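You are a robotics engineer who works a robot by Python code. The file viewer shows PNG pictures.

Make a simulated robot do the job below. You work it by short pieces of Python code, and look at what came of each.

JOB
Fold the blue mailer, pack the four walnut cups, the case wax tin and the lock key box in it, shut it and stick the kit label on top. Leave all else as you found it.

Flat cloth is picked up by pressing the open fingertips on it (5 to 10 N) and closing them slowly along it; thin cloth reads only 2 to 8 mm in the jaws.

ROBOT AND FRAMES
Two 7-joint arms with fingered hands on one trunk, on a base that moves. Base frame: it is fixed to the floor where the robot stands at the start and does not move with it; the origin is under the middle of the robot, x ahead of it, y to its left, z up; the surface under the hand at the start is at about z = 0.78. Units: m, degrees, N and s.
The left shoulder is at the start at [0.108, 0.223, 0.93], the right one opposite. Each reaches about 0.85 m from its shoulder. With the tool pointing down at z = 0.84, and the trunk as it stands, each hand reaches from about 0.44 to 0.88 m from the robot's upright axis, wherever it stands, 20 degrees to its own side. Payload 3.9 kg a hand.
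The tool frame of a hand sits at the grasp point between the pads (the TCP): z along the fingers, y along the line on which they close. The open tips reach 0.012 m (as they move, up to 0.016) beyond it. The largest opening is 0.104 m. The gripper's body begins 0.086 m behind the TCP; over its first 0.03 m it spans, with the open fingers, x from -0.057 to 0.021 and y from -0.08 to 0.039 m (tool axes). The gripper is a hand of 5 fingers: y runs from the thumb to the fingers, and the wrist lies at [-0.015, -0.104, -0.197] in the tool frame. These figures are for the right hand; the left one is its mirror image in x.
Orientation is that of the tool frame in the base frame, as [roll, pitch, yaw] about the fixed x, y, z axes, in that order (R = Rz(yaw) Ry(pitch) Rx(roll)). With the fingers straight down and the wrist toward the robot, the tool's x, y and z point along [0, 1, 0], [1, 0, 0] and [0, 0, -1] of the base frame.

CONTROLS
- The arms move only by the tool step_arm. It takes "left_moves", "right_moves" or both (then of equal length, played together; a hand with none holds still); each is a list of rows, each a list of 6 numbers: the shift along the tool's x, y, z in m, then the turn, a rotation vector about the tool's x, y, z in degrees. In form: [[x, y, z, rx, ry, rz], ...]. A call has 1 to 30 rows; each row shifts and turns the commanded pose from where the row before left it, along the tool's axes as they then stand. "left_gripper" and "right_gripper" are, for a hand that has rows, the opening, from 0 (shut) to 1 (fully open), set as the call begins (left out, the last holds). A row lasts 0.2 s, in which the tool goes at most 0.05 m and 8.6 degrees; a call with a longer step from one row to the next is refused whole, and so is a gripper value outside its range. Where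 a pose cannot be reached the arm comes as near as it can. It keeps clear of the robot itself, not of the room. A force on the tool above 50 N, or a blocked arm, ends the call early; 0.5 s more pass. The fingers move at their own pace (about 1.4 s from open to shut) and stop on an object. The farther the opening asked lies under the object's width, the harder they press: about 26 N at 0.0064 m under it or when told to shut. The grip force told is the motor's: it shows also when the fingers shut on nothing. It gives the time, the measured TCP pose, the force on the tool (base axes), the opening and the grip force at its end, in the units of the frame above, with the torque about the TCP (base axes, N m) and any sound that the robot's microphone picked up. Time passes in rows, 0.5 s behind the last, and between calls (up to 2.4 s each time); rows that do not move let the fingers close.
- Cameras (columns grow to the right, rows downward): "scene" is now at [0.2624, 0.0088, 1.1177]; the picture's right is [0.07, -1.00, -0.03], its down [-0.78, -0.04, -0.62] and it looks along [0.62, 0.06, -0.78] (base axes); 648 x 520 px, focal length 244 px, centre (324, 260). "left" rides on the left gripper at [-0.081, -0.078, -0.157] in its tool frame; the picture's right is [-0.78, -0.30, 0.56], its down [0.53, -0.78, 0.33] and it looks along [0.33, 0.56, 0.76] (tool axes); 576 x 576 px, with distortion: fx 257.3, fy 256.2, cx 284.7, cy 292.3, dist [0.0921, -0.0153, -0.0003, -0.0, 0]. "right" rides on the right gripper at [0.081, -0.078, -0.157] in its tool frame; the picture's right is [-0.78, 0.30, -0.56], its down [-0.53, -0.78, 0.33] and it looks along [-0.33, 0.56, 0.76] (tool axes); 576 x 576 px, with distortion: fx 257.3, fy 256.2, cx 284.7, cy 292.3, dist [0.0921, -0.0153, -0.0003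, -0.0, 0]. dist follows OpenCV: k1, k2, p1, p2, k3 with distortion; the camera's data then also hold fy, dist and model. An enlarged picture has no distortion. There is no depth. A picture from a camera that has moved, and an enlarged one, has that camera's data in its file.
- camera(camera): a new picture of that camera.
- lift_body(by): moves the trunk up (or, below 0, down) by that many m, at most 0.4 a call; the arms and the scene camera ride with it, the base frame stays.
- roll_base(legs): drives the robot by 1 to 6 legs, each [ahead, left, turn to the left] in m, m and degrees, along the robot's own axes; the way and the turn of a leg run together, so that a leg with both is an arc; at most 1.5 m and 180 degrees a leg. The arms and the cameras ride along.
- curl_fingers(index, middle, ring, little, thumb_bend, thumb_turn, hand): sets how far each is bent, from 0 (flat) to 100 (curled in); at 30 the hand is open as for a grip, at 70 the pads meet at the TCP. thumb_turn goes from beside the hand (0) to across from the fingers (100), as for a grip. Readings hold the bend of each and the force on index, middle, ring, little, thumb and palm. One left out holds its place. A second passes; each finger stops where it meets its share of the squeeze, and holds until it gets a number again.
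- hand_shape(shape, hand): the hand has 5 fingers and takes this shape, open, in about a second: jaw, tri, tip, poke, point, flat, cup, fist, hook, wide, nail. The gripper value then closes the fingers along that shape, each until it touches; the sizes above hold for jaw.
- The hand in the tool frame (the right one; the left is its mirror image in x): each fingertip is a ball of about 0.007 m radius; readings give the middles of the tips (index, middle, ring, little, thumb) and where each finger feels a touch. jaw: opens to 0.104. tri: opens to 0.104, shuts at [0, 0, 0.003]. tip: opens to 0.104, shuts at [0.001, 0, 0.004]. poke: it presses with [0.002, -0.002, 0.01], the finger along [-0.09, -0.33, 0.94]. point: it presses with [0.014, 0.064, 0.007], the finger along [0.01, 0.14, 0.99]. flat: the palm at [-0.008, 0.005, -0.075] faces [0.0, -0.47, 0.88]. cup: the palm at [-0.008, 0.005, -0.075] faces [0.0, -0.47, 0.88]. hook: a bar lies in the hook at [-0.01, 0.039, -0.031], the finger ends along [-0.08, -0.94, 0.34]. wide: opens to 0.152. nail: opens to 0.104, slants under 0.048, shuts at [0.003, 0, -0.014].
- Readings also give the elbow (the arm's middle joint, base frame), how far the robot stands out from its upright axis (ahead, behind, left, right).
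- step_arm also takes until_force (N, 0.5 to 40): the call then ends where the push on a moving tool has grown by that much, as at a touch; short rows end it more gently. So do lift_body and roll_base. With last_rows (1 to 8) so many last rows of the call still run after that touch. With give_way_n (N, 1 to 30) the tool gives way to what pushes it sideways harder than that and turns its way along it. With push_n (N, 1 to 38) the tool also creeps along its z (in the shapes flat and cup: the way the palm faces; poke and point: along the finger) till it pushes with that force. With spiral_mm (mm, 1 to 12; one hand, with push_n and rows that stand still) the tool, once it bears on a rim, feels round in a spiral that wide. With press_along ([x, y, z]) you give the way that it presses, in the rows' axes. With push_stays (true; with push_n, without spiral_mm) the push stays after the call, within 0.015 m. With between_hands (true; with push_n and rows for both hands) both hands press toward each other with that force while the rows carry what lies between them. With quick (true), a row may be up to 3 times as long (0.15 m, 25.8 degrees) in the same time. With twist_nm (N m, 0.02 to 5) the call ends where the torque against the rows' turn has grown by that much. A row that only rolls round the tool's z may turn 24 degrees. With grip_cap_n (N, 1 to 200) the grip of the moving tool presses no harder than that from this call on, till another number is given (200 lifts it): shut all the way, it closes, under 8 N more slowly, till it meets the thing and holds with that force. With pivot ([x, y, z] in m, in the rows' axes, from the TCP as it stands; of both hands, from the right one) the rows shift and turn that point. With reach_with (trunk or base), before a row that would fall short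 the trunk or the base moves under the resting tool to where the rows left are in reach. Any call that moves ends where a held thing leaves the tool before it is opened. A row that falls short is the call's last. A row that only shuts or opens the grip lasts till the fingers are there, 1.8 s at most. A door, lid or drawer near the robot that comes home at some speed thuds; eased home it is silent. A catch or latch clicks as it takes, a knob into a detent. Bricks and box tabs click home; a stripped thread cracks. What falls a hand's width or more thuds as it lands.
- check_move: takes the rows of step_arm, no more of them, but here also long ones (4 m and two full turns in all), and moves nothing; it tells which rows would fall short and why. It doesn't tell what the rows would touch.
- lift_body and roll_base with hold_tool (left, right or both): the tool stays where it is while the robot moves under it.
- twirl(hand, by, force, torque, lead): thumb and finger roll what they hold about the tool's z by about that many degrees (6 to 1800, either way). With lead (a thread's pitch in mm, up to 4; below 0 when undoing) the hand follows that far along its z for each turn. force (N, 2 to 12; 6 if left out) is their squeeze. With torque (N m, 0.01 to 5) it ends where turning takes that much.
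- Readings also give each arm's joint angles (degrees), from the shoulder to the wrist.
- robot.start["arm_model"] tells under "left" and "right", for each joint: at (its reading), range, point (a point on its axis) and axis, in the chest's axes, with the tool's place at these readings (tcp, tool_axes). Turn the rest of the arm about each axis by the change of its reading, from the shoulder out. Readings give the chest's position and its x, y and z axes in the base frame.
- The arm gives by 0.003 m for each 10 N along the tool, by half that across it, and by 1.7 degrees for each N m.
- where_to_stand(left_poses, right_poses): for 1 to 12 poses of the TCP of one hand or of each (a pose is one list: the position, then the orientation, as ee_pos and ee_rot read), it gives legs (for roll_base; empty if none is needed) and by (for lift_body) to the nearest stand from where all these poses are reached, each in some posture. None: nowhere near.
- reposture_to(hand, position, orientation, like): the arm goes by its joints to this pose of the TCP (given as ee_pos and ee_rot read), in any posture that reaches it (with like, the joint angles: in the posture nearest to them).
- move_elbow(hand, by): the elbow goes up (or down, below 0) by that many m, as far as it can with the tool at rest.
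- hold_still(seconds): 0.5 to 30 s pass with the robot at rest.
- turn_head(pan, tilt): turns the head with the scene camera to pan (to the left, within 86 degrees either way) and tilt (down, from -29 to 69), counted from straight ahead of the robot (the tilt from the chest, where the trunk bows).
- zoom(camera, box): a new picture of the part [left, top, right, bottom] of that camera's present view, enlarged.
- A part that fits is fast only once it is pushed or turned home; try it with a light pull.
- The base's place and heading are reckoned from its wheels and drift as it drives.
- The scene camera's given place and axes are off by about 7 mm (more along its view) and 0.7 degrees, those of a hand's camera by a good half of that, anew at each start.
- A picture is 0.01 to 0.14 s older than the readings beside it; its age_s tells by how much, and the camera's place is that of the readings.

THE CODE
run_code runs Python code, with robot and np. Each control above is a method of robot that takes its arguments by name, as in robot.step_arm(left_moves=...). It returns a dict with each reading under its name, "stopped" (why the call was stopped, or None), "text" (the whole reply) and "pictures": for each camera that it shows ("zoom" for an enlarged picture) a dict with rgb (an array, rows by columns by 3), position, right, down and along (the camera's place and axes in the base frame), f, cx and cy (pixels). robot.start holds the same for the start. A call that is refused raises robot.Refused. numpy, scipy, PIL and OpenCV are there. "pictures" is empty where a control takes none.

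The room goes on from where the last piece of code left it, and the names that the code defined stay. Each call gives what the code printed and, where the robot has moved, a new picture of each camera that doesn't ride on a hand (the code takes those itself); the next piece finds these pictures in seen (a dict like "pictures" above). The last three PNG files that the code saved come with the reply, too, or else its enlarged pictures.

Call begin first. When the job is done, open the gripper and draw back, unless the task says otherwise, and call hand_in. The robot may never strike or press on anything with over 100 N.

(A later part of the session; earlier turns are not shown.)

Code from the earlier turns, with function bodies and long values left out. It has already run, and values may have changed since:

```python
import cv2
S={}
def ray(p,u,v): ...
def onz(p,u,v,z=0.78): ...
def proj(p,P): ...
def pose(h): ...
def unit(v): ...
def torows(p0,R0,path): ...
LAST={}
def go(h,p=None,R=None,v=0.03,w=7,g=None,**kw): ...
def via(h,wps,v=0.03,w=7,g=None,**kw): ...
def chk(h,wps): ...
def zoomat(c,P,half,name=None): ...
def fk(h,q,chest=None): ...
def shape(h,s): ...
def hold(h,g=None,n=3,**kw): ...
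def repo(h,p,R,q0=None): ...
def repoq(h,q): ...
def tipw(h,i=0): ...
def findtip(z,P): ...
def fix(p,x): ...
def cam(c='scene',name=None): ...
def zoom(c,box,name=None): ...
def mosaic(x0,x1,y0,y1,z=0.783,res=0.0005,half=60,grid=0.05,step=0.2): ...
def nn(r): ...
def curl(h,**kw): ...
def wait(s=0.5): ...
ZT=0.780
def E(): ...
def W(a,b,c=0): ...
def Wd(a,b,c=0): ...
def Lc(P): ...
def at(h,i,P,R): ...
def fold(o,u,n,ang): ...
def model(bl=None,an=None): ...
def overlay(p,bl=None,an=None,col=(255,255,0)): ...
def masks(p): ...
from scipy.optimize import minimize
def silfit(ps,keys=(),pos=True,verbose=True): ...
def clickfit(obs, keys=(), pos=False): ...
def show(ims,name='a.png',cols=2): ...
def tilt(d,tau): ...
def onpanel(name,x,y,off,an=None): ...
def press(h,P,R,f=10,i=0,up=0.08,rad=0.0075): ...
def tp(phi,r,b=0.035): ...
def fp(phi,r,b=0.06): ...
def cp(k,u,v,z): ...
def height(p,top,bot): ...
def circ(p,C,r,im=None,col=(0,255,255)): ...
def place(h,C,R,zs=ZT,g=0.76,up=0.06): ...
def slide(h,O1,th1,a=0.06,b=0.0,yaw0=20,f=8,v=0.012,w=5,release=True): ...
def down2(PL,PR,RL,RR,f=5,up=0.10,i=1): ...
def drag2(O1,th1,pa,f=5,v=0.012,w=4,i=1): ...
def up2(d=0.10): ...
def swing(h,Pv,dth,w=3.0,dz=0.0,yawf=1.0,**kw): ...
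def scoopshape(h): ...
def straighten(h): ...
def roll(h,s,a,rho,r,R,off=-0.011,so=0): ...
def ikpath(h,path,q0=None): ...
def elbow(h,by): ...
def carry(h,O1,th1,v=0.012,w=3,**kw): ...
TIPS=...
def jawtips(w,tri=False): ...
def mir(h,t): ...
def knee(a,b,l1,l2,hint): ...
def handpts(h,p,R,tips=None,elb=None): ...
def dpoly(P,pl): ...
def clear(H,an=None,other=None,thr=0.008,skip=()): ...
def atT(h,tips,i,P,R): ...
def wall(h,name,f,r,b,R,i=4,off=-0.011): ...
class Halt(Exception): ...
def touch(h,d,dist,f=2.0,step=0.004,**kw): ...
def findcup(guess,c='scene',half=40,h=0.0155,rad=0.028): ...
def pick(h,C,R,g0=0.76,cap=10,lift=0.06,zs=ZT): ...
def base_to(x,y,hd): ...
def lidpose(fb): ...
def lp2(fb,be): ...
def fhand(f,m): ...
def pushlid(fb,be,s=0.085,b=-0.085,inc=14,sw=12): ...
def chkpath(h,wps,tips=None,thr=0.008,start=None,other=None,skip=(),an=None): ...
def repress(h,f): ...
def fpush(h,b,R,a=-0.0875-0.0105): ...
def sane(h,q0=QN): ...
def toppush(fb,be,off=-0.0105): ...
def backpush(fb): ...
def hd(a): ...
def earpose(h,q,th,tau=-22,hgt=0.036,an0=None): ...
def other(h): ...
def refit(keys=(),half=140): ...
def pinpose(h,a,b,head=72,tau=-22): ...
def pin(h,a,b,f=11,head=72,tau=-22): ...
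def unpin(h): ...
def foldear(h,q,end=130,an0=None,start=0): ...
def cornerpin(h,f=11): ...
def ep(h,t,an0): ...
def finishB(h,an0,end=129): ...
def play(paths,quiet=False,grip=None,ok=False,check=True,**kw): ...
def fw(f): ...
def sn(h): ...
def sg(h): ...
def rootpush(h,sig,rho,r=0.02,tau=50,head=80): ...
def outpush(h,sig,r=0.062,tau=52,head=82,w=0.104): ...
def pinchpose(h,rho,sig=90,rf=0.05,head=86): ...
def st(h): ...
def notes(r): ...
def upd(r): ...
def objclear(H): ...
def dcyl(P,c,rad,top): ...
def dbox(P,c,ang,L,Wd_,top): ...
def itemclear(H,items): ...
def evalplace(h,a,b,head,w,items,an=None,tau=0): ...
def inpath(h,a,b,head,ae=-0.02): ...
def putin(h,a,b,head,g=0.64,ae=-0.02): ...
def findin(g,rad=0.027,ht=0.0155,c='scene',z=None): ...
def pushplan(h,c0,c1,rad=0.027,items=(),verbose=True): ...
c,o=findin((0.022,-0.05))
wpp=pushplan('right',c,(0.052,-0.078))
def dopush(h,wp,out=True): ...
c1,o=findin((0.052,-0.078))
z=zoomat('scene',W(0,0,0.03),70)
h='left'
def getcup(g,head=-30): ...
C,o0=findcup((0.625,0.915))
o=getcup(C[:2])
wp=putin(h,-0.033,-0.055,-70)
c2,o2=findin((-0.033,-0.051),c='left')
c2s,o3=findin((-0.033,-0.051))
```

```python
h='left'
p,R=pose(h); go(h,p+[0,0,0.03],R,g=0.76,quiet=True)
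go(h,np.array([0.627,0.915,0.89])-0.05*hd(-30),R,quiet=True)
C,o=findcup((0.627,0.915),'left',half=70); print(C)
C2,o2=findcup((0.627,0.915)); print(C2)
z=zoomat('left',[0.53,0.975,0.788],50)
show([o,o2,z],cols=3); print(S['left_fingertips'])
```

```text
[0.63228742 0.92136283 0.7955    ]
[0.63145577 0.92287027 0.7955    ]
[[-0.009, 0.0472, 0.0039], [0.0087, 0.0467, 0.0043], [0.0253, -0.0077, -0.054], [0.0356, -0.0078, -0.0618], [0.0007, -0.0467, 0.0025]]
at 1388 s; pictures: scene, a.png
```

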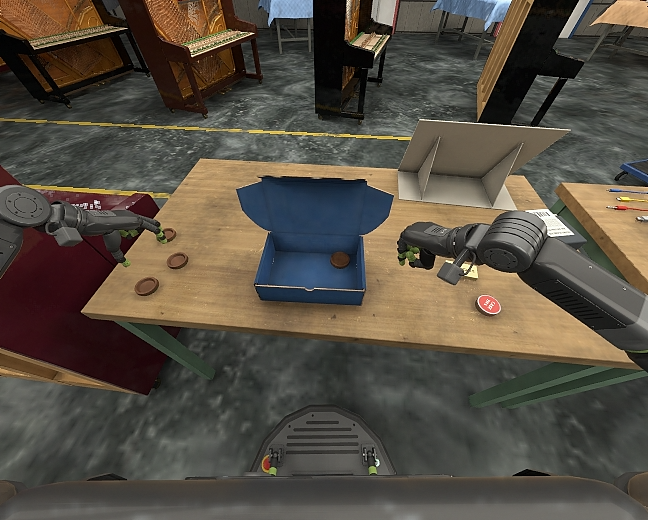

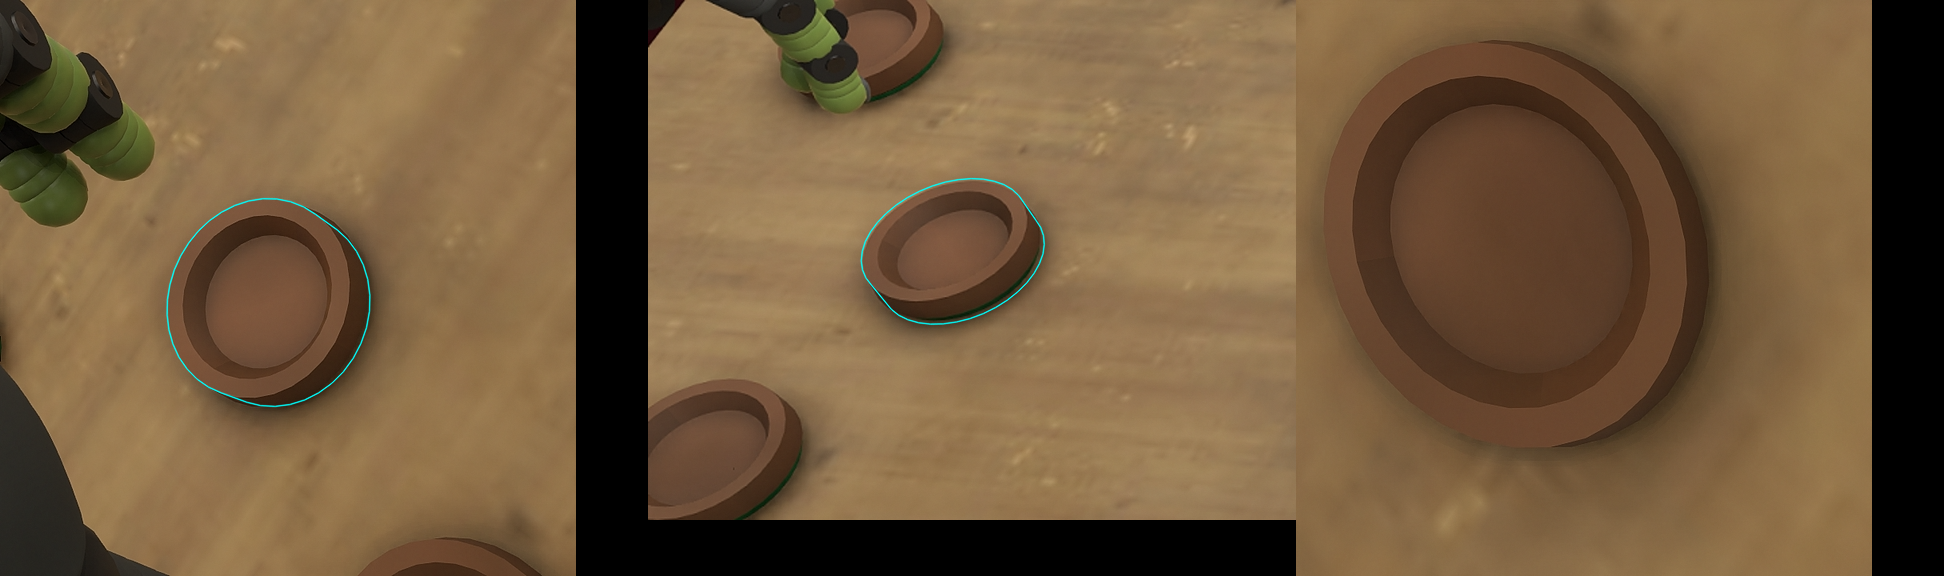

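```python
def center3(h):
    T=np.array(S[h+'_fingertips'])[[0,1,4],:2]; A=2*(T[1:]-T[0]); b=(T[1:]**2).sum(1)-(T[0]**2).sum(); c=np.linalg.solve(A,b); return c,np.linalg.norm(T[0]-c),T[2,0],T[:2,0].mean()
def pick2(h,C,R,g0=0.76,cap=8,zs=ZT,bias=0.002):
    s=1 if h=='left' else -1; C=np.array([C[0],C[1],0])+s*bias*R[:,0]
    go(h,[C[0],C[1],zs+0.06],R,g=g0,quiet=True)
    go(h,[C[0],C[1],zs+0.020],R,v=0.008,quiet=True,until_force=5)
    go(h,[C[0],C[1],zs+0.019],R,quiet=True)
    touch(h,[0,0,-1],0.012,2.0,0.002,quiet=True)
    zt=pose(h)[0][2]
    for k in range(3):
        go(h,[C[0],C[1],zt+0.001],R,quiet=True)
        hold(h,0.0,9,grip_cap_n=cap); c=center3(h)
        print('grip',S[h+'_ee_pos'],S[h+'_grip_width'],S[h+'_finger forces'],S[h+'_wrist_force'],'centre',np.round(c[0],4),round(c[1],4),np.round(c[2:],4))
        off=c[0][0]-(c[2]+c[3])/2
        if abs(off)<0.003 or k==2: break
        C=pose(h)[0]+R[:,0]*off*0.8; hold(h,g0*0.92,4)
    p,_=pose(h); LAST['zg']=p[2]-zs+ZT
    go(h,p+[0,0,0.01],v=0.004,quiet=True); hold(h,None,5); c=center3(h); print('lifted',S[h+'_grip_width'],S[h+'_finger forces'],np.round(c[0],4))
pick2('left',[0.632,0.922],tilt(hd(-30),1.5))
show([cam('left'),zoomat('scene',pose('left')[0],35)])
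```

```text
left t=1393.8 pos=[0.6336, 0.9247, 0.7918] err=[-0.3  1.9  2.6]mm 0.3deg F=[-1.2, -0.2, 0.8] w=0.079 ff=[0.0, 0.0, 0.1, 0.0, 0.7, 0.0] touch=[None, None, None, None, [-0.0042, -0.0537, 0.0114]]
  NOTE: ["stopped in row 6 (left hand): the force on the tool changed by as much as was asked; the commanded pose now lies on the row's line, as far along as the tool got"]
grip [0.633, 0.9223, 0.7943] 0.0495 [3.4, 4.6, 0.0, 0.0, 9.3, 0.1] [-0.6, 0.4, 1.9] centre [ 0.0067 -0.0028] 0.0341 [-0.0002  0.0004]
grip [0.636, 0.9276, 0.7917] 0.0481 [4.3, 3.1, 0.0, 0.0, 8.5, 0.0] [0.1, 0.0, 0.8] centre [-0.002  -0.0002] 0.0322 [-0.0004  0.0001]
lifted 0.0474 [4.1, 3.0, 0.1, 0.0, 7.2, 0.0] [-0.002  -0.0002]
at 1405 s; pictures: scene, a.png
```

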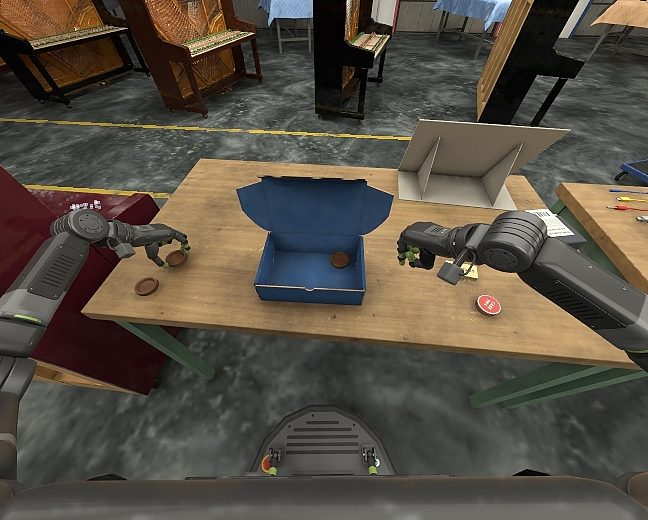

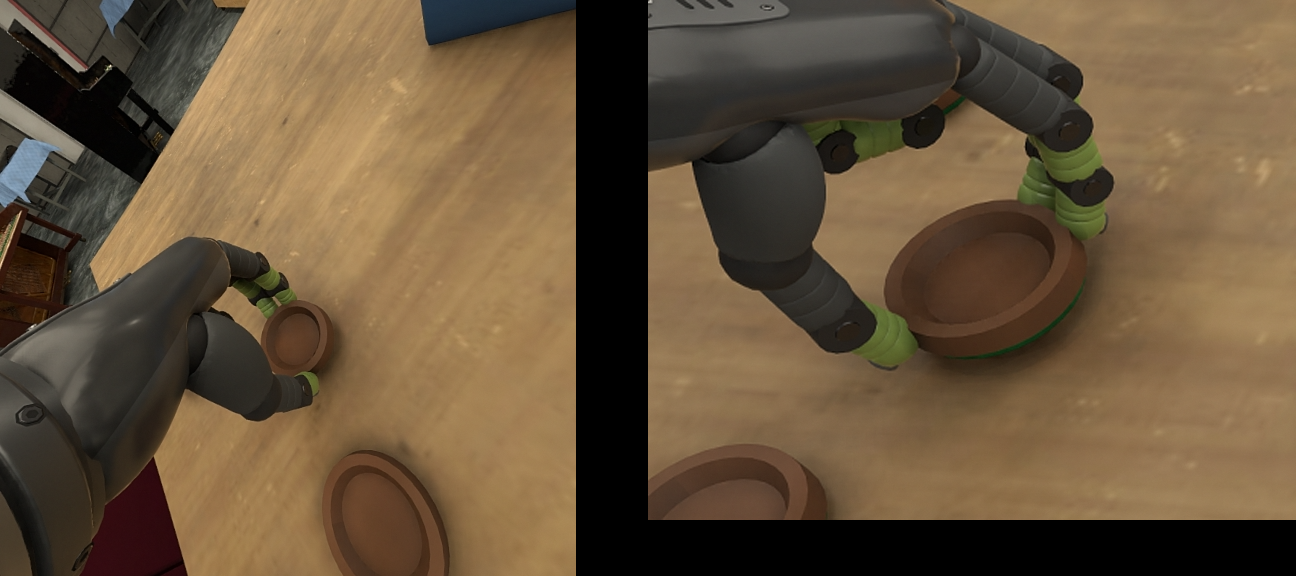

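```python
h='left'
p,R=pose(h); go(h,p+[0,0,0.03],v=0.01,quiet=True); print(center3(h)[0])
wp=putin(h,-0.033,-0.054,-70)
c2,o2=findin((-0.033,-0.053),c='left'); print(c2)
go(h,*wp[0],quiet=True)
c2s,o3=findin((-0.033,-0.053)); print(c2s)
show([o2,o3])
```

```text
[-0.00198004 -0.00015397]
left t=1417.9 pos=[0.5359, 0.4749, 0.7953] err=[ 0.  -0.3  5.5]mm 0.1deg F=[0.2, 0.1, 1.0] w=0.0479 ff=[4.9, 3.2, 0.1, 0.1, 7.6, 0.0] touch=[[-0.0081, 0.0263, 0.0054], [0.0068, 0.0252, 0.0043], None, None, [-0.0008, -0.028, 0.003]]
  NOTE: ["stopped in row 7 (left hand): the force on the tool changed by as much as was asked; the commanded pose now lies on the row's line, as far along as the tool got"]
down [-0.0339 -0.051   0.0153] [0.2, 0.1, 1.0] 0.0479
[-0.03907793 -0.05438477]
[-0.03847727 -0.0520236 ]
at 1428 s; pictures: scene, a.png
```

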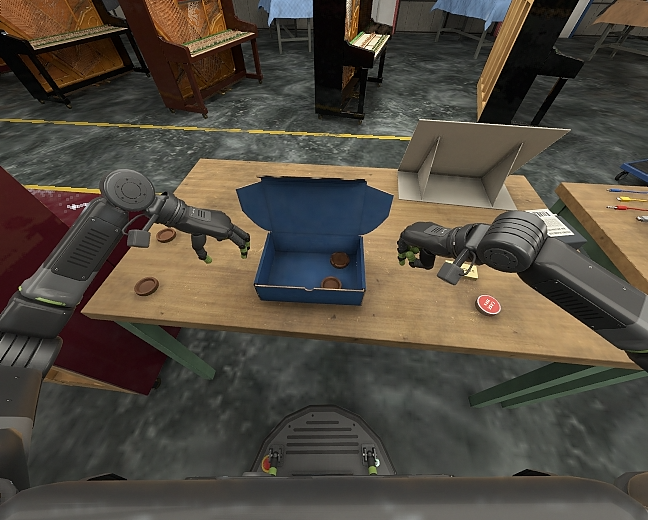

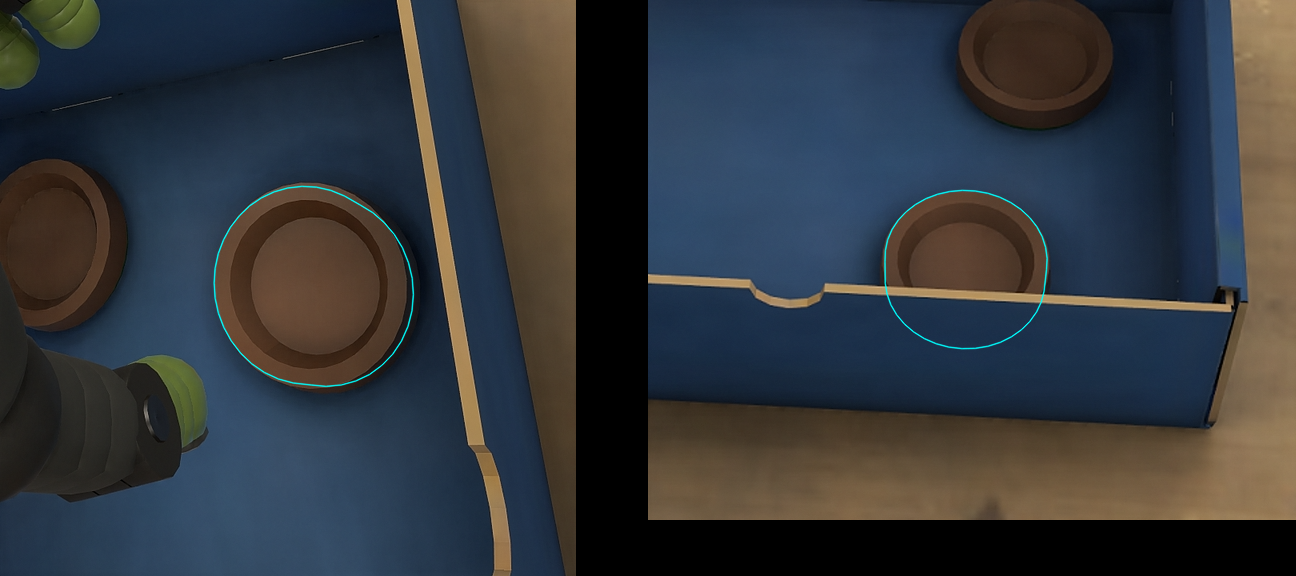

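```python
ITEMS=[('cup',0.0525,-0.0745)]
dopush('right',pushplan('right',(-0.038,-0.0525),(-0.044,-0.079),items=ITEMS))
c2s,o3=findin((-0.044,-0.077)); print(c2s); ITEMS.append(('cup',c2s[0],c2s[1]))
def getcup(g,head=-30):
    Rp=tilt(hd(head),1.5); d=hd(head)
    via('left',[(np.array([g[0],g[1],0.89])-0.05*d,Rp)],quiet=True,g=0.76)
    C,o=findcup(g,'left',half=70); print('cup',np.round(C,4))
    if np.hypot(C[0]-g[0],C[1]-g[1])>0.02: show([o]); raise Halt('cup off')
    pick2('left',C[:2],Rp,bias=0.005); return o
C,o0=findcup((0.735,0.995)); print(C)
o=getcup(C[:2],-15)
show([o3,o0,o,cam('left')])
```

```text
[(23, 60, -10), (28, 80, 0), (19, 40, -10), (19, 80, -10), (18, 60, 0), (17, 20, -10)]
clear {}
[-0.0343 -0.0487  0.0148]
[-0.0440113  -0.08282111]
[0.73728027 0.99475586 0.7955    ]
cup [0.74   0.9938 0.7955]
Traceback (most recent call last):
  File "code138", line 9, in getcup
    pick2('left',C[:2],Rp,bias=0.005); return o
    ~~~~~^^^^^^^^^^^^^^^^^^^^^^^^^^^^
  File "code136", line 5, in pick2
    go(h,[C[0],C[1],zs+0.06],R,g=g0,quiet=True)
    ~~^^^^^^^^^^^^^^^^^^^^^^^^^^^^^^^^^^^^^^^^^
  File "code7", line 48, in go
    return play({h:densify(h,[(p,R)],v,w)},grip=None if g is None else {h:g},**kw)
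  File "code97", line 8, in play
    if not t.startswith('every row is in reach'): raise Halt('precheck '+h+': '+t[:400])
                                                  ^^^^^^^^^^^^^^^^^^^^^^^^^^^^^^^^^^^^^^
Halt: precheck left: left hand would fall short: row 3 (row 3: joint 4 at its end (1 is at the shoulder); short by 0.006 m and 0.0 degrees; the last pose is in reach with the trunk moved by -0.15 m; with reach_with the robot looks for a place from which the rows are in reach)
left fingertips at the last pose, as now bent (base frame): [[0.784, 0.975, 0.836], [0.79, 0.992, 0.836], [0.743, 1.026, 0.893], [0.746, 1.037,
at 1444 s; pictures: scene, 1361_zoom.png, 1363_zoom.png, 1367_zoom.png
```

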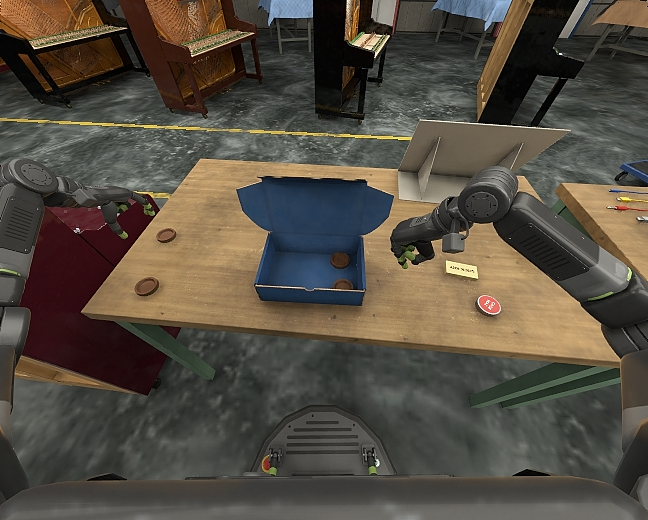

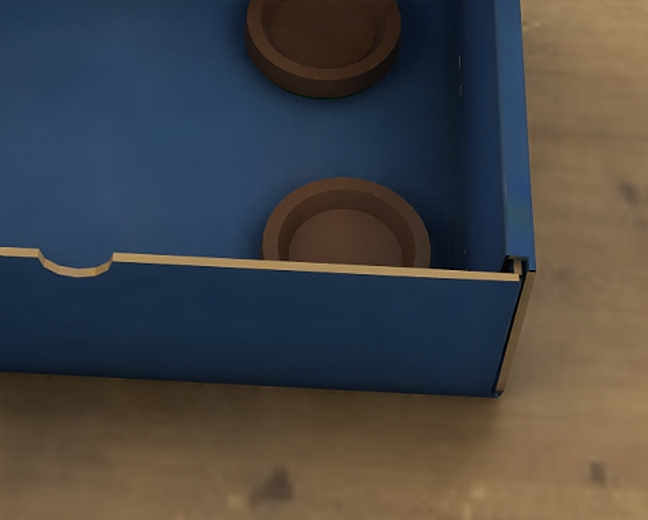

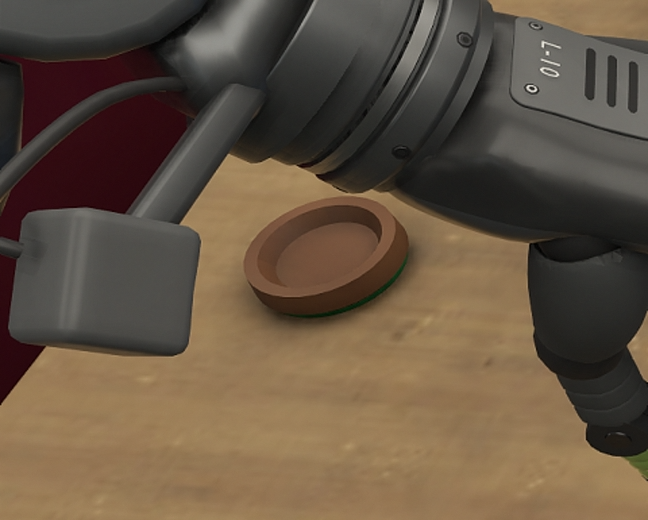

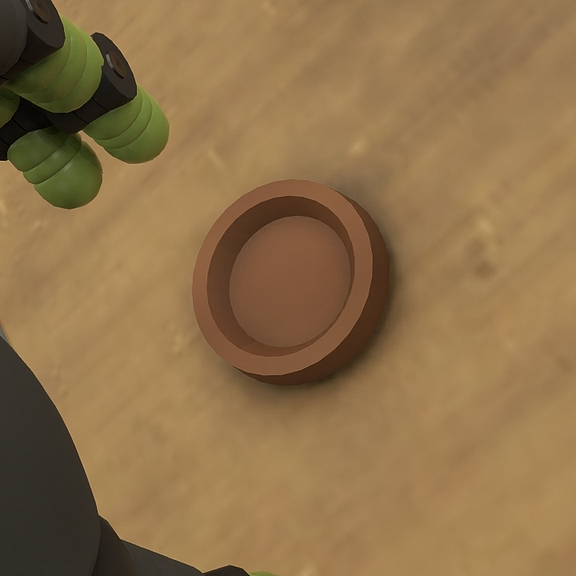

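```python
h='left'
for hh in (0,15,30,45):
    R=tilt(hd(hh),1.5); print(hh,robot.check_move(left_moves=torows(*pose(h),[(np.array([0.74,0.998,0.85]),R),(np.array([0.74,0.998,0.79]),R)]))['text'][:260])
print(S['chest position'],S['trunk travel left (down, up)'])
```

```text
0 every row is in reach
left fingertips at the last pose, as now bent (base frame): [[0.787, 0.987, 0.786], [0.789, 1.005, 0.786], [0.735, 1.025, 0.843], [0.734, 1.037, 0.85], [0.694, 1.003, 0.784]]
15 every row is in reach
left fingertips at the last pose, as now bent (base frame): [[0.789, 0.999, 0.786], [0.786, 1.017, 0.786], [0.728, 1.022, 0.843], [0.725, 1.034, 0.85], [0.695, 0.991, 0.784]]
30 every row is in reach
left fingertips at the last pose, as now bent (base frame): [[0.787, 1.011, 0.786], [0.78, 1.028, 0.786], [0.723, 1.018, 0.843], [0.717, 1.028, 0.85], [0.699, 0.979, 0.784]]
45 every row is in reach
left fingertips at the last pose, as now bent (base frame): [[0.783, 1.023, 0.786], [0.771, 1.037, 0.786], [0.718, 1.013, 0.843], [0.71, 1.021, 0.85], [0.705, 0.969, 0.784]]
[0.0628, 0.5088, 1.1449] [-0.26, 0.131]
at 1444 s; pictures: scene
```

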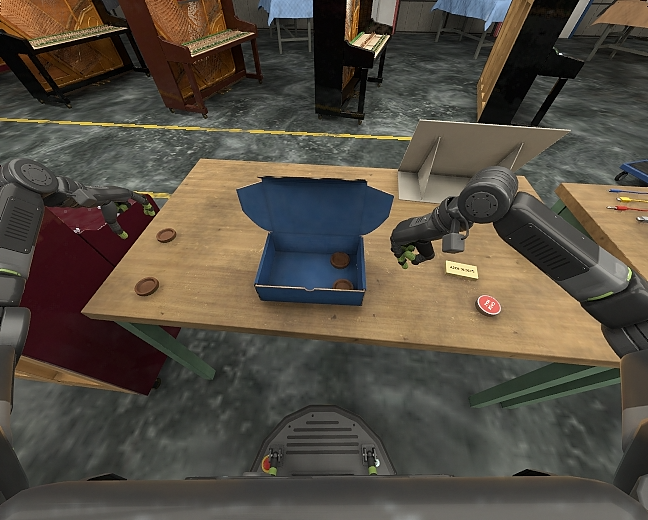

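```python
o=getcup((0.739,0.994),25)
show([o,cam('left')]); print(S['left_joint angles'])
```

```text
cup [0.7416 0.9935 0.7955]
left t=1451.0 pos=[0.7398, 0.9968, 0.7915] err=[ 1.1 -1.9  3. ]mm 0.0deg F=[0.0, 0.9, 0.0] w=0.0763 ff=[0.1, 0.1, 0.0, 0.1, 0.0, 0.0] touch=None
  NOTE: ["stopped in row 6 (left hand): the force on the tool changed by as much as was asked; the commanded pose now lies on the row's line, as far along as the tool got"]
grip [0.7385, 1.0005, 0.7922] 0.0472 [4.2, 3.9, 0.1, 0.1, 7.7, 0.0] [0.1, -0.2, 1.2] centre [-0.     -0.0016] 0.0326 [-0.0005  0.0001]
lifted 0.0472 [4.2, 3.7, 0.0, 0.0, 7.7, 0.0] [-0.     -0.0016]
[57.7, 38.7, -32.3, 45.6, 37.7, -54.3, 16.6]
at 1456 s; pictures: scene, a.png
```

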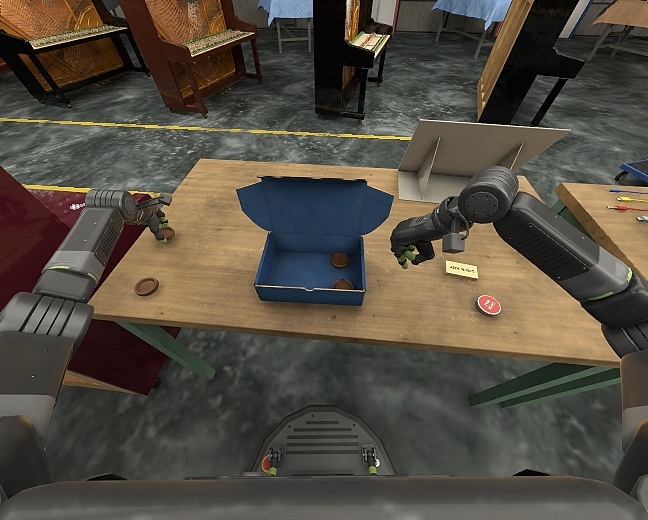

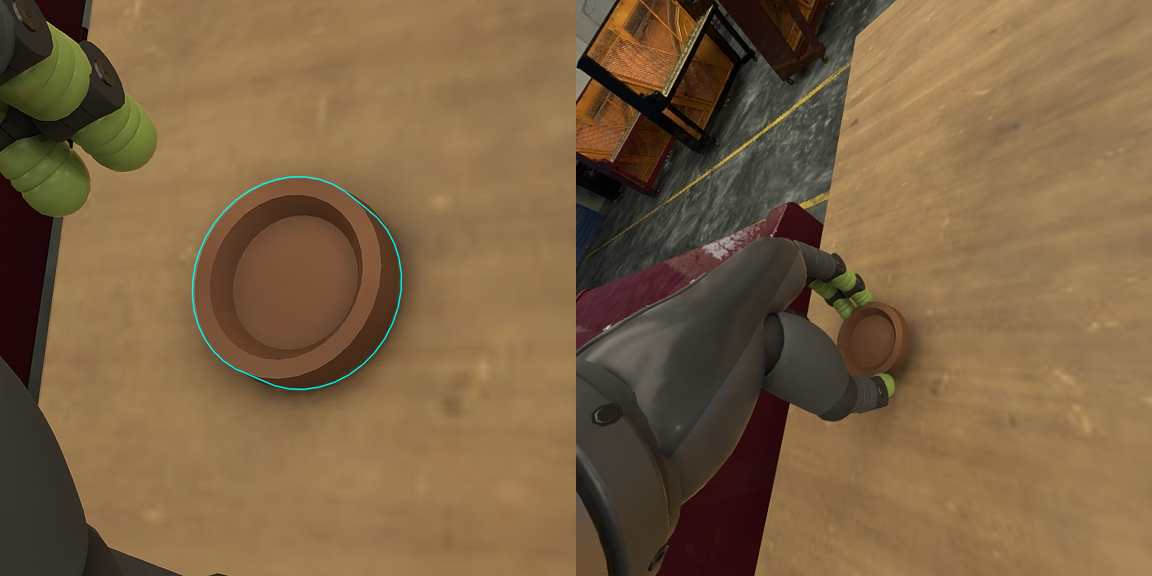

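```python
h='left'
p,R=pose(h); go(h,p+[-0.01,-0.005,0.04],v=0.01,quiet=True)
via(h,[(np.array([0.58,0.86,0.88]),tilt(hd(-30),0))],v=0.025,quiet=True); print(center3(h)[0])
wp=putin(h,0.02,0.045,-60)
go(h,*wp[0],quiet=True)
go(h,[0.50,0.92,0.90],tilt(hd(-20),0),quiet=True)
c3,o3=findin((0.02,0.045)); print(c3)
dopush('right',pushplan('right',c3,(0.052,0.076),items=ITEMS))
c3,o4=findin((0.052,0.076)); print(c3); ITEMS.append(('cup',c3[0],c3[1]))
show([o3,o4])
```

```text
[-3.14533623e-05 -1.64143167e-03]
left t=1471.0 pos=[0.5965, 0.5662, 0.7961] err=[-1.2  1.   7.6]mm 0.1deg F=[-0.6, -0.1, 1.5] w=0.0478 ff=[4.6, 3.7, 0.0, 0.0, 7.8, 0.1] touch=[[-0.0083, 0.0251, 0.004], [0.0072, 0.0244, 0.0048], None, None, [-0.0008, -0.0283, 0.0039]]
  NOTE: ["stopped in row 6 (left hand): the force on the tool changed by as much as was asked; the commanded pose now lies on the row's line, as far along as the tool got"]
down [0.0194 0.0447 0.0161] [-0.6, -0.1, 1.5] 0.0478
[0.01597866 0.04369718]
[(19, 0, 0), (17, 20, 10), (17, 60, 20), (16, 40, 10), (15, 0, 10), (12, 20, 0)]
clear {}
[0.0286 0.0536 0.0118]
[0.05362909 0.07479041]
at 1498 s; pictures: scene, a.png
```

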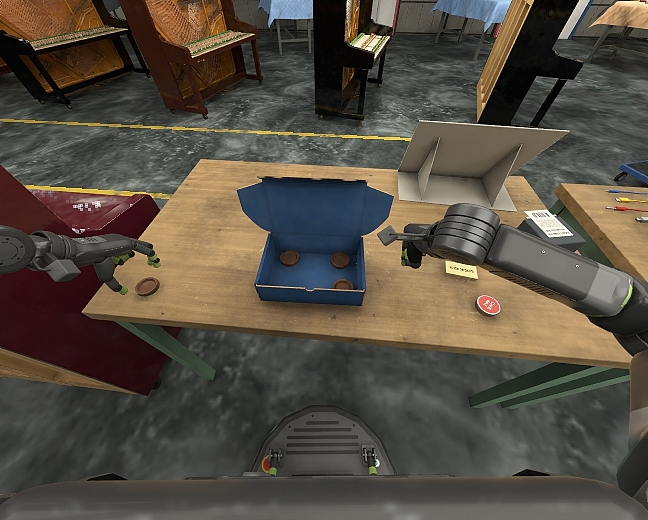

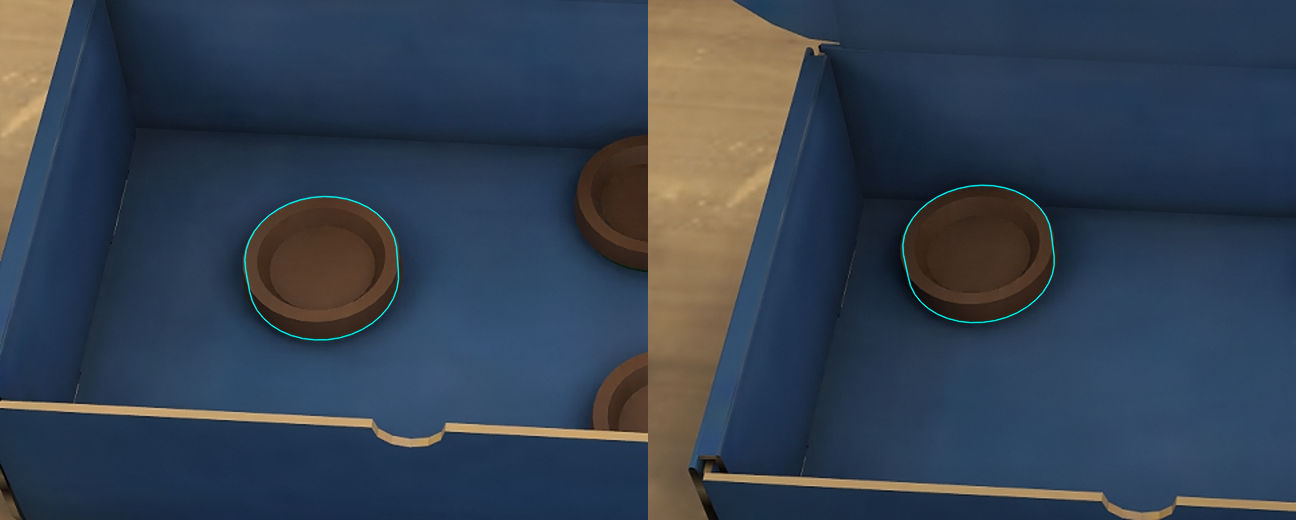

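```python
h='left'
C,o0=findcup((0.533,0.972)); print(C)
o=getcup(C[:2],0)
p,R=pose(h); go(h,p+[0,0,0.03],v=0.01,quiet=True); print(center3(h)[0])
if abs(center3(h)[0][0])>0.004: raise Halt('off centre')
wp=putin(h,-0.033,0.045,-70)
c4,o2=findin((-0.035,0.045),c='left'); print(c4)
go(h,*wp[0],quiet=True); go(h,[0.50,0.88,0.92],tilt(hd(-40),0),quiet=True)
c4s,o3=findin((-0.035,0.045)); print(c4s)
show([o0,o,o2,o3])
```

```text
[0.54363211 0.97504763 0.7955    ]
cup [0.5466 0.9741 0.7955]
left t=1504.6 pos=[0.546, 0.979, 0.7927] err=[ 0.5 -0.3  5.3]mm 0.0deg F=[0.1, -0.5, 0.2] w=0.0806 ff=[0.1, 0.0, 0.0, 0.1, 0.5, 0.0] touch=[None, None, None, None, [-0.0031, -0.0532, 0.0104]]
  NOTE: ["stopped in row 6 (left hand): the force on the tool changed by as much as was asked; the commanded pose now lies on the row's line, as far along as the tool got"]
grip [0.5468, 0.98, 0.7935] 0.0484 [3.9, 3.9, 0.0, 0.0, 7.8, 0.1] [0.4, 0.1, 0.4] centre [-0.0033 -0.0019] 0.0338 [0.0001 0.0001]
grip [0.547, 0.9769, 0.7939] 0.0468 [3.0, 5.1, 0.0, 0.0, 8.2, 0.0] [-0.7, -0.1, 0.2] centre [ 0.0014 -0.0023] 0.0321 [0.0005 0.    ]
lifted 0.0468 [3.0, 4.9, 0.0, 0.1, 8.1, 0.0] [ 0.0014 -0.0023]
[ 0.00135    -0.00226433]
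left t=1528.0 pos=[0.5411, 0.5703, 0.7958] err=[-0.5  0.1  8.5]mm 0.1deg F=[-0.7, 0.4, 0.0] w=0.0467 ff=[2.8, 5.6, 0.1, 0.0, 8.2, 0.0] touch=[[-0.006, 0.0239, 0.0038], [0.0092, 0.0243, 0.0034], None, None, [0.0007, -0.0303, 0.0034]]
  NOTE: ["stopped in row 6 (left hand): the force on the tool changed by as much as was asked; the commanded pose now lies on the row's line, as far along as the tool got"]
down [-0.0361  0.0445  0.0158] [-0.7, 0.4, 0.0] 0.0467
[-0.03757128  0.04644234]
[-0.03721171  0.04683796]
at 1539 s; pictures: scene, a.png
```

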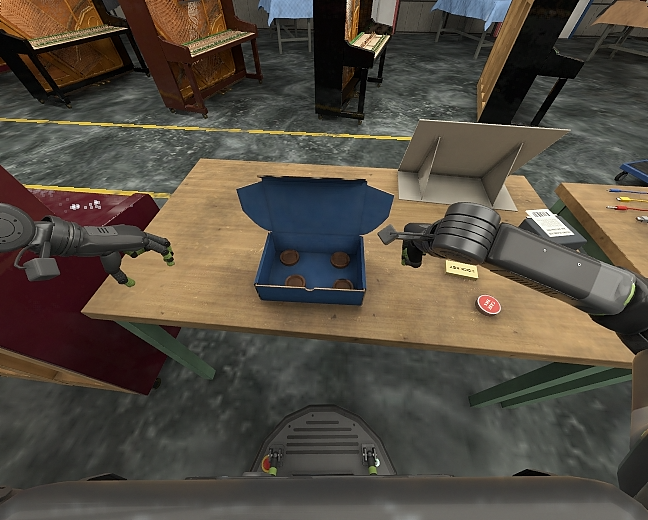

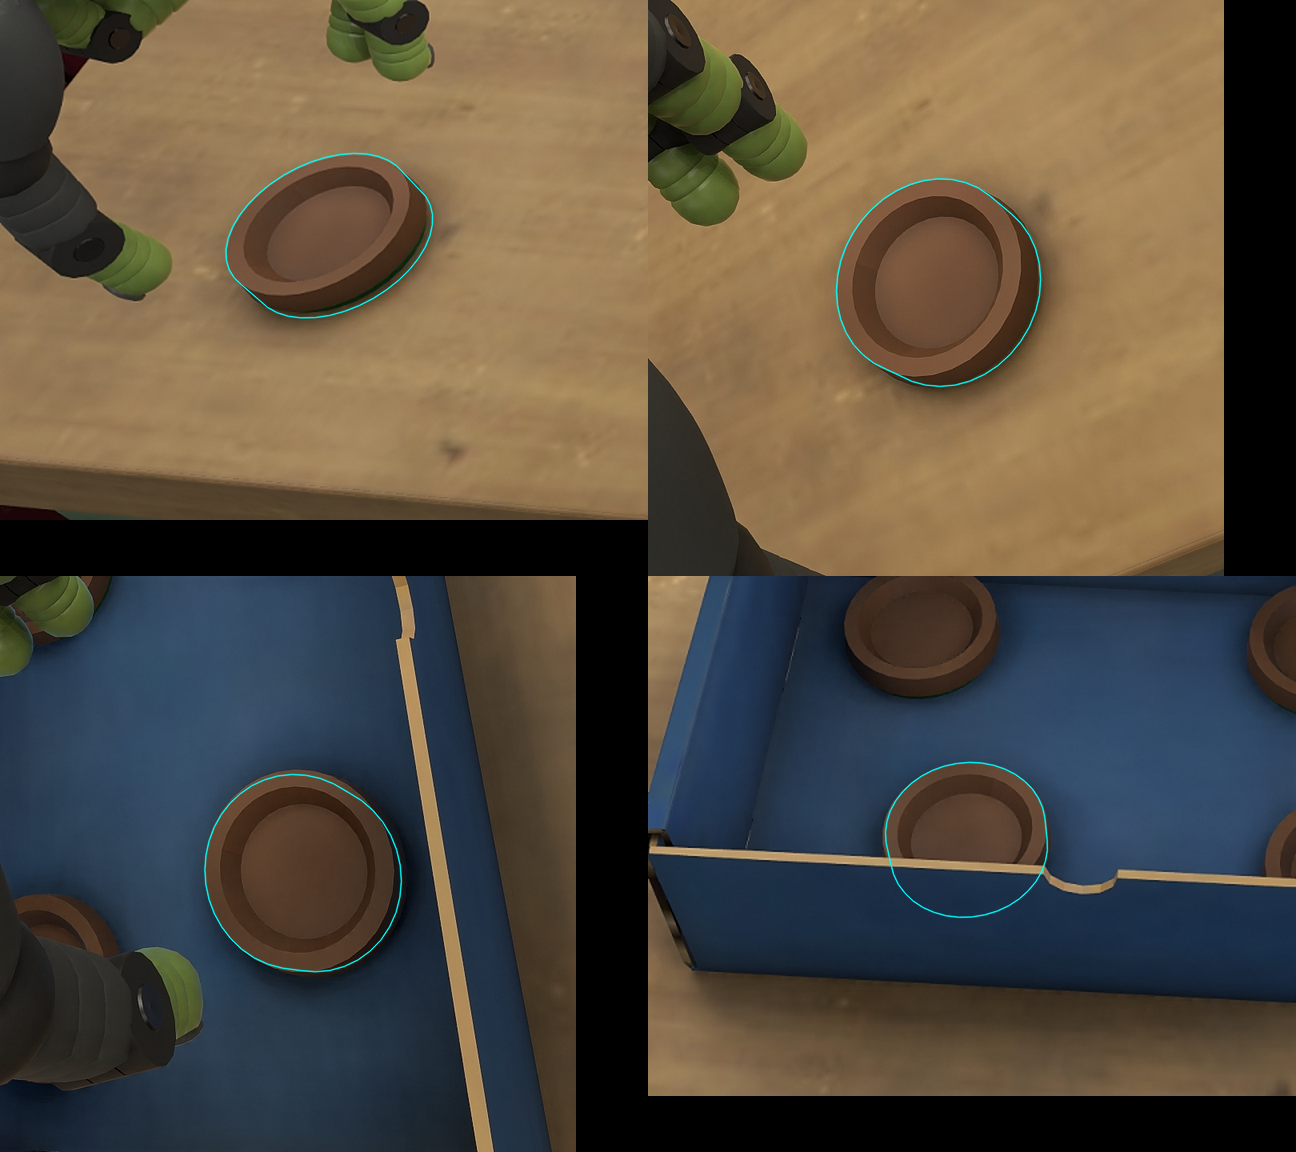

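```python
dopush('right',pushplan('right',(-0.0372,0.0466),(-0.044,0.077),items=ITEMS))
c4,o3=findin((-0.044,0.077)); print(c4); ITEMS.append(('cup',c4[0],c4[1]))
shape('right','tri'); shape('left','poke')
Rt=tilt(hd(0),1.5)
go('right',np.array([0.475,0.08,0.90])-0.04*hd(0),Rt,g=0.8,quiet=True); print(S['right_joint angles'])
zt=zoomat('right',[0.475,0.085,0.79],70); zk=zoomat('right',[0.588,0.12,0.79],70); zs=zoomat('scene',[0.53,0.1,0.79],50)
show([o3,circ(zt,[0.475,0.089,0.794],0.0295),zk,zs])
```

```text
[(23, 60, -10), (27, 80, 0), (25, 80, 10), (19, 40, -10), (18, 60, 0), (18, 80, -10)]
clear {}
[-0.0358  0.0447  0.0155]
[-0.04585722  0.07825581]
[56.6, 101.8, -69.4, 128.0, 57.4, -42.7, 47.8]
at 1559 s; pictures: scene, a.png
```

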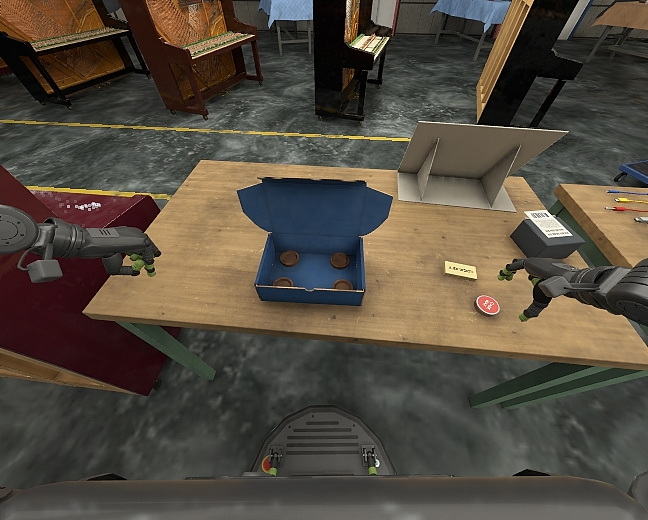

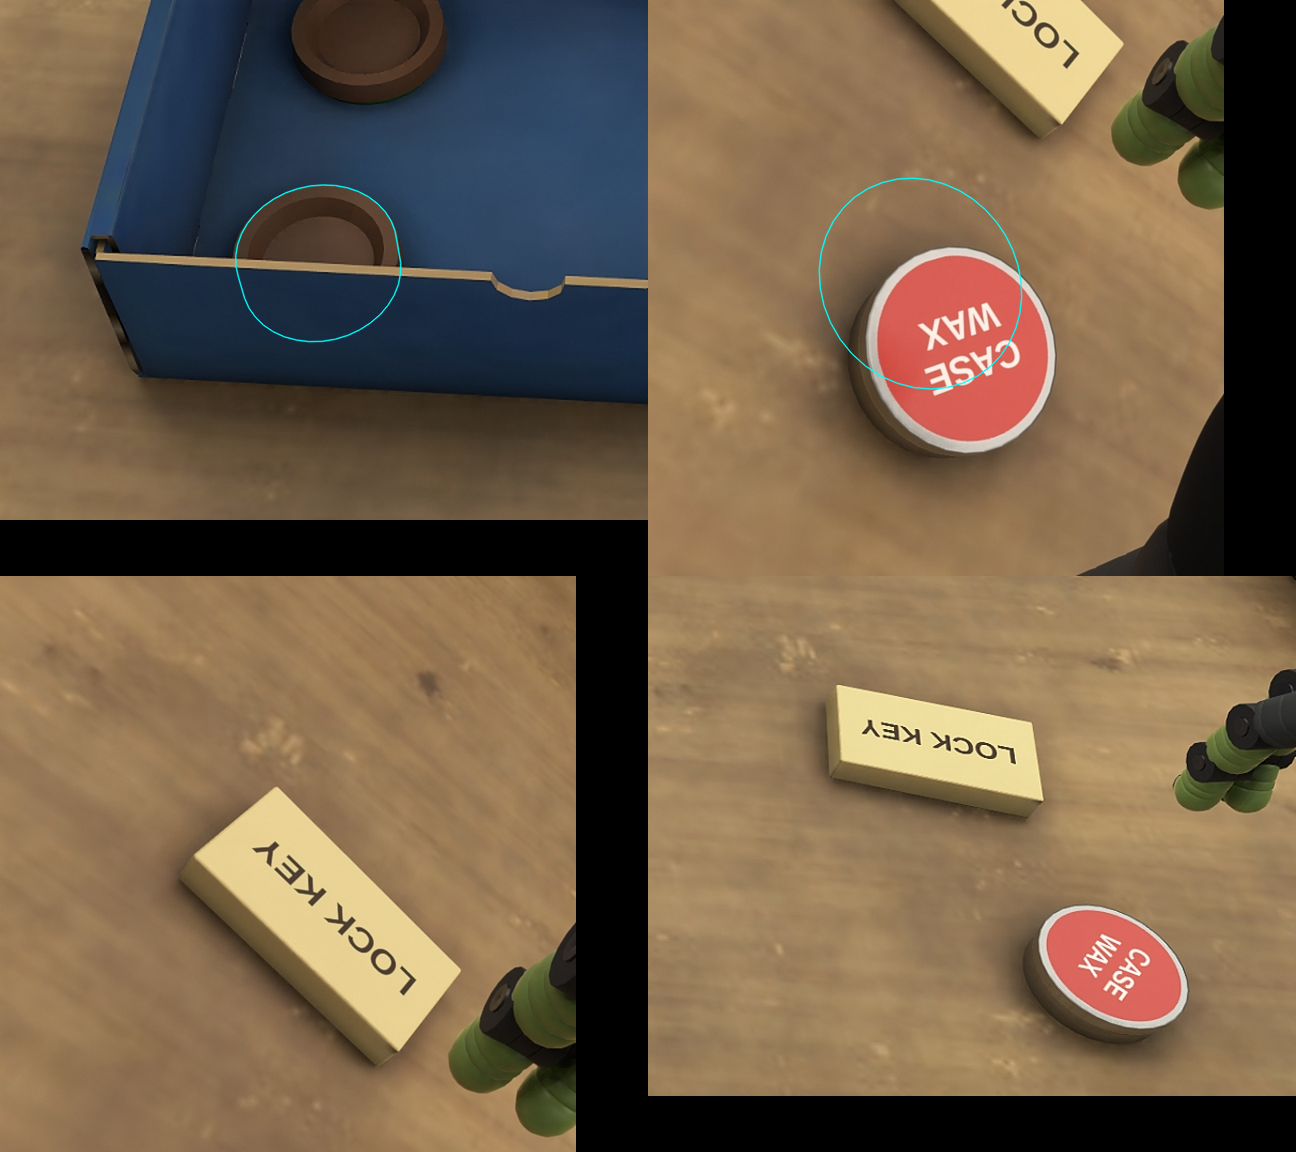

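```python
def tri2(p1,uv1,p2,uv2):
    d1=unit(ray(p1,*uv1)); d2=unit(ray(p2,*uv2)); o1=np.array(p1['position']);o2=np.array(p2['position'])
    t=np.linalg.lstsq(np.stack([d1,-d2],1),o2-o1,rcond=None)[0]; a=o1+d1*t[0]; b=o2+d2*t[1]; return (a+b)/2,np.linalg.norm(a-b)
print(tri2(zt,(313,350),zs,(465,391)),onz(zt,313,350,0.796),onz(zs,465,391,0.796))
K=[]
for u1,u2 in (((276,211),(189,110)),((461,394),(384,147)),((399,475),(395,223)),((195,280),(191,184))):
    print(np.round(tri2(zk,u1,zs,u2)[0],4),np.round(onz(zk,*u1,0.796),4),np.round(onz(zs,*u2,0.796),4)); K.append((onz(zk,*u1,0.796),onz(zs,*u2,0.796)))
K=np.array(K); print(K.mean(0), [np.degrees(np.arctan2(*((K[0,i]+K[3,i]-K[1,i]-K[2,i])[[1,0]]))) for i in (0,1)], np.linalg.norm(K[0]-K[1],axis=1),np.linalg.norm(K[1]-K[2],axis=1))
print(height(zk,(399,475),(380,490)) if False else '')
```

```text
Traceback (most recent call last):
  File "code144", line 4, in <module>
    print(tri2(zt,(313,350),zs,(465,391)),onz(zt,313,350,0.796),onz(zs,465,391,0.796))
          ~~~~^^^^^^^^^^^^^^^^^^^^^^^^^^^
  File "code144", line 3, in tri2
    t=np.linalg.lstsq(np.stack([d1,-d2],1),o2-o1,rcond=None)[0]; a=o1+d1*t[0]; b=o2+d2*t[1]; return (a+b)/2,np.linalg.norm(a-b)
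      ~~~~~~~~~~~~~~~^^^^^^^^^^^^^^^^^^^^^^^^^^^^^^^^^^^^^^^
numpy.linalg.LinAlgError: 3-dimensional array given. Array must be two-dimensional
at 1559 s; pictures: none, as the robot has not moved
```

```python
def rdir(p,uv):
    r=ray(p,*uv); r=r[1] if isinstance(r,tuple) else r; return unit(np.array(r).reshape(3))
def tri2(p1,uv1,p2,uv2):
    d1=rdir(p1,uv1); d2=rdir(p2,uv2); o1=np.array(p1['position']);o2=np.array(p2['position'])
    t=np.linalg.lstsq(np.stack([d1,-d2],1),o2-o1,rcond=None)[0]; a=o1+d1*t[0]; b=o2+d2*t[1]; return (a+b)/2,np.linalg.norm(a-b)
print(tri2(zt,(313,350),zs,(465,391)),onz(zt,313,350,0.796),onz(zs,465,391,0.796))
K=[]
for u1,u2 in (((276,211),(189,110)),((461,394),(384,147)),((399,475),(395,223)),((195,280),(191,184))):
    print(np.round(tri2(zk,u1,zs,u2)[0],4),np.round(onz(zk,*u1,0.796),4),np.round(onz(zs,*u2,0.796),4)); K.append((onz(zk,*u1,0.796),onz(zs,*u2,0.796)))
K=np.array(K); print(K.mean(0), [np.degrees(np.arctan2(*((K[0,i]+K[3,i]-K[1,i]-K[2,i])[[1,0]]))) for i in (0,1)], np.linalg.norm(K[0]-K[1],axis=1),np.linalg.norm(K[1]-K[2],axis=1))
```

```text
(array([0.45988905, 0.07510238, 0.79973349]), np.float64(0.002327067603238286)) [0.46019434 0.07355484 0.796     ] [0.46306265 0.0722775  0.796     ]
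[0.6107 0.1332 0.7929] [0.6076 0.1337 0.796 ] [0.6085 0.1352 0.796 ]
[0.5882 0.051  0.7916] [0.5838 0.0532 0.796 ] [0.5854 0.0542 0.796 ]
[0.5463 0.0634 0.7913] [0.5417 0.0656 0.796 ] [0.5443 0.0665 0.796 ]
[0.5699 0.1456 0.7914] [0.5657 0.1461 0.796 ] [0.5671 0.1483 0.796 ]
[[0.57470899 0.09963747 0.796     ]
 [0.57631929 0.1010406  0.796     ]] [np.float64(73.46020729892071), np.float64(74.26708244525814)] [0.08396925 0.08422393] [0.04385047 0.04281427]
at 1559 s; pictures: none, as the robot has not moved
```

```python
h='right'
Rt=tilt(hd(35),1.5)
go(h,[0.461,0.074,0.87],Rt,quiet=True); print(S['right_joint angles'])
pick2(h,[0.461,0.074],Rt,g0=0.82,cap=10,bias=0.002)
wp=inpath(h,0.02,0,60); print(chkpath(h,wp[1:],tips=mir(h,jawtips(0.07,True)),thr=0.012,start=wp[0]),[(hh,)+evalplace(h,0.018,0,hh,0.07,ITEMS) for hh in (30,45,60,75,90)])
show([cam('right'),zoomat('scene',pose(h)[0],35)]); print(S['right_joint angles'])
```

```text
[54.9, 94.7, -67.3, 108.6, 104.6, -37.7, -26.7]
right t=1566.1 pos=[0.4626, 0.0719, 0.791] err=[0.3 1.  4.6]mm 0.1deg F=[-0.2, 0.5, 0.5] w=0.0829 ff=[0.1, 0.1, 0.0, 0.1, 0.1, 0.0] touch=None
  NOTE: ["stopped in row 6 (right hand): the force on the tool changed by as much as was asked; the commanded pose now lies on the row's line, as far along as the tool got"]
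grip [0.462, 0.074, 0.7928] 0.0001 [0.0, 0.0, 0.0, 0.0, 0.0, 0.0] [-0.4, 0.9, -0.4] centre [-0.0001  0.0042] 0.0094 [ 0.     -0.0001]
lifted 0.0001 [0.0, 0.1, 0.0, 0.0, 0.0, 0.0] [-0.0001  0.0042]
{'palm/lid': 9, 'f3p/lid': 12, 'f0d/bottom': 10, 'thd/bottom': 11, 'f1d/bottom': 10} [(30, 10, 'f1p/back', 13), (45, 12, 'palm/lid', 6), (60, 11, 'palm/lid', 5), (75, 12, 'palm/lid', 2), (90, 14, 'wrist/tuck', 4)]
[48.9, 90.6, -71.9, 104.0, 106.0, -28.1, -33.1]
at 1574 s; pictures: scene, a.png
```

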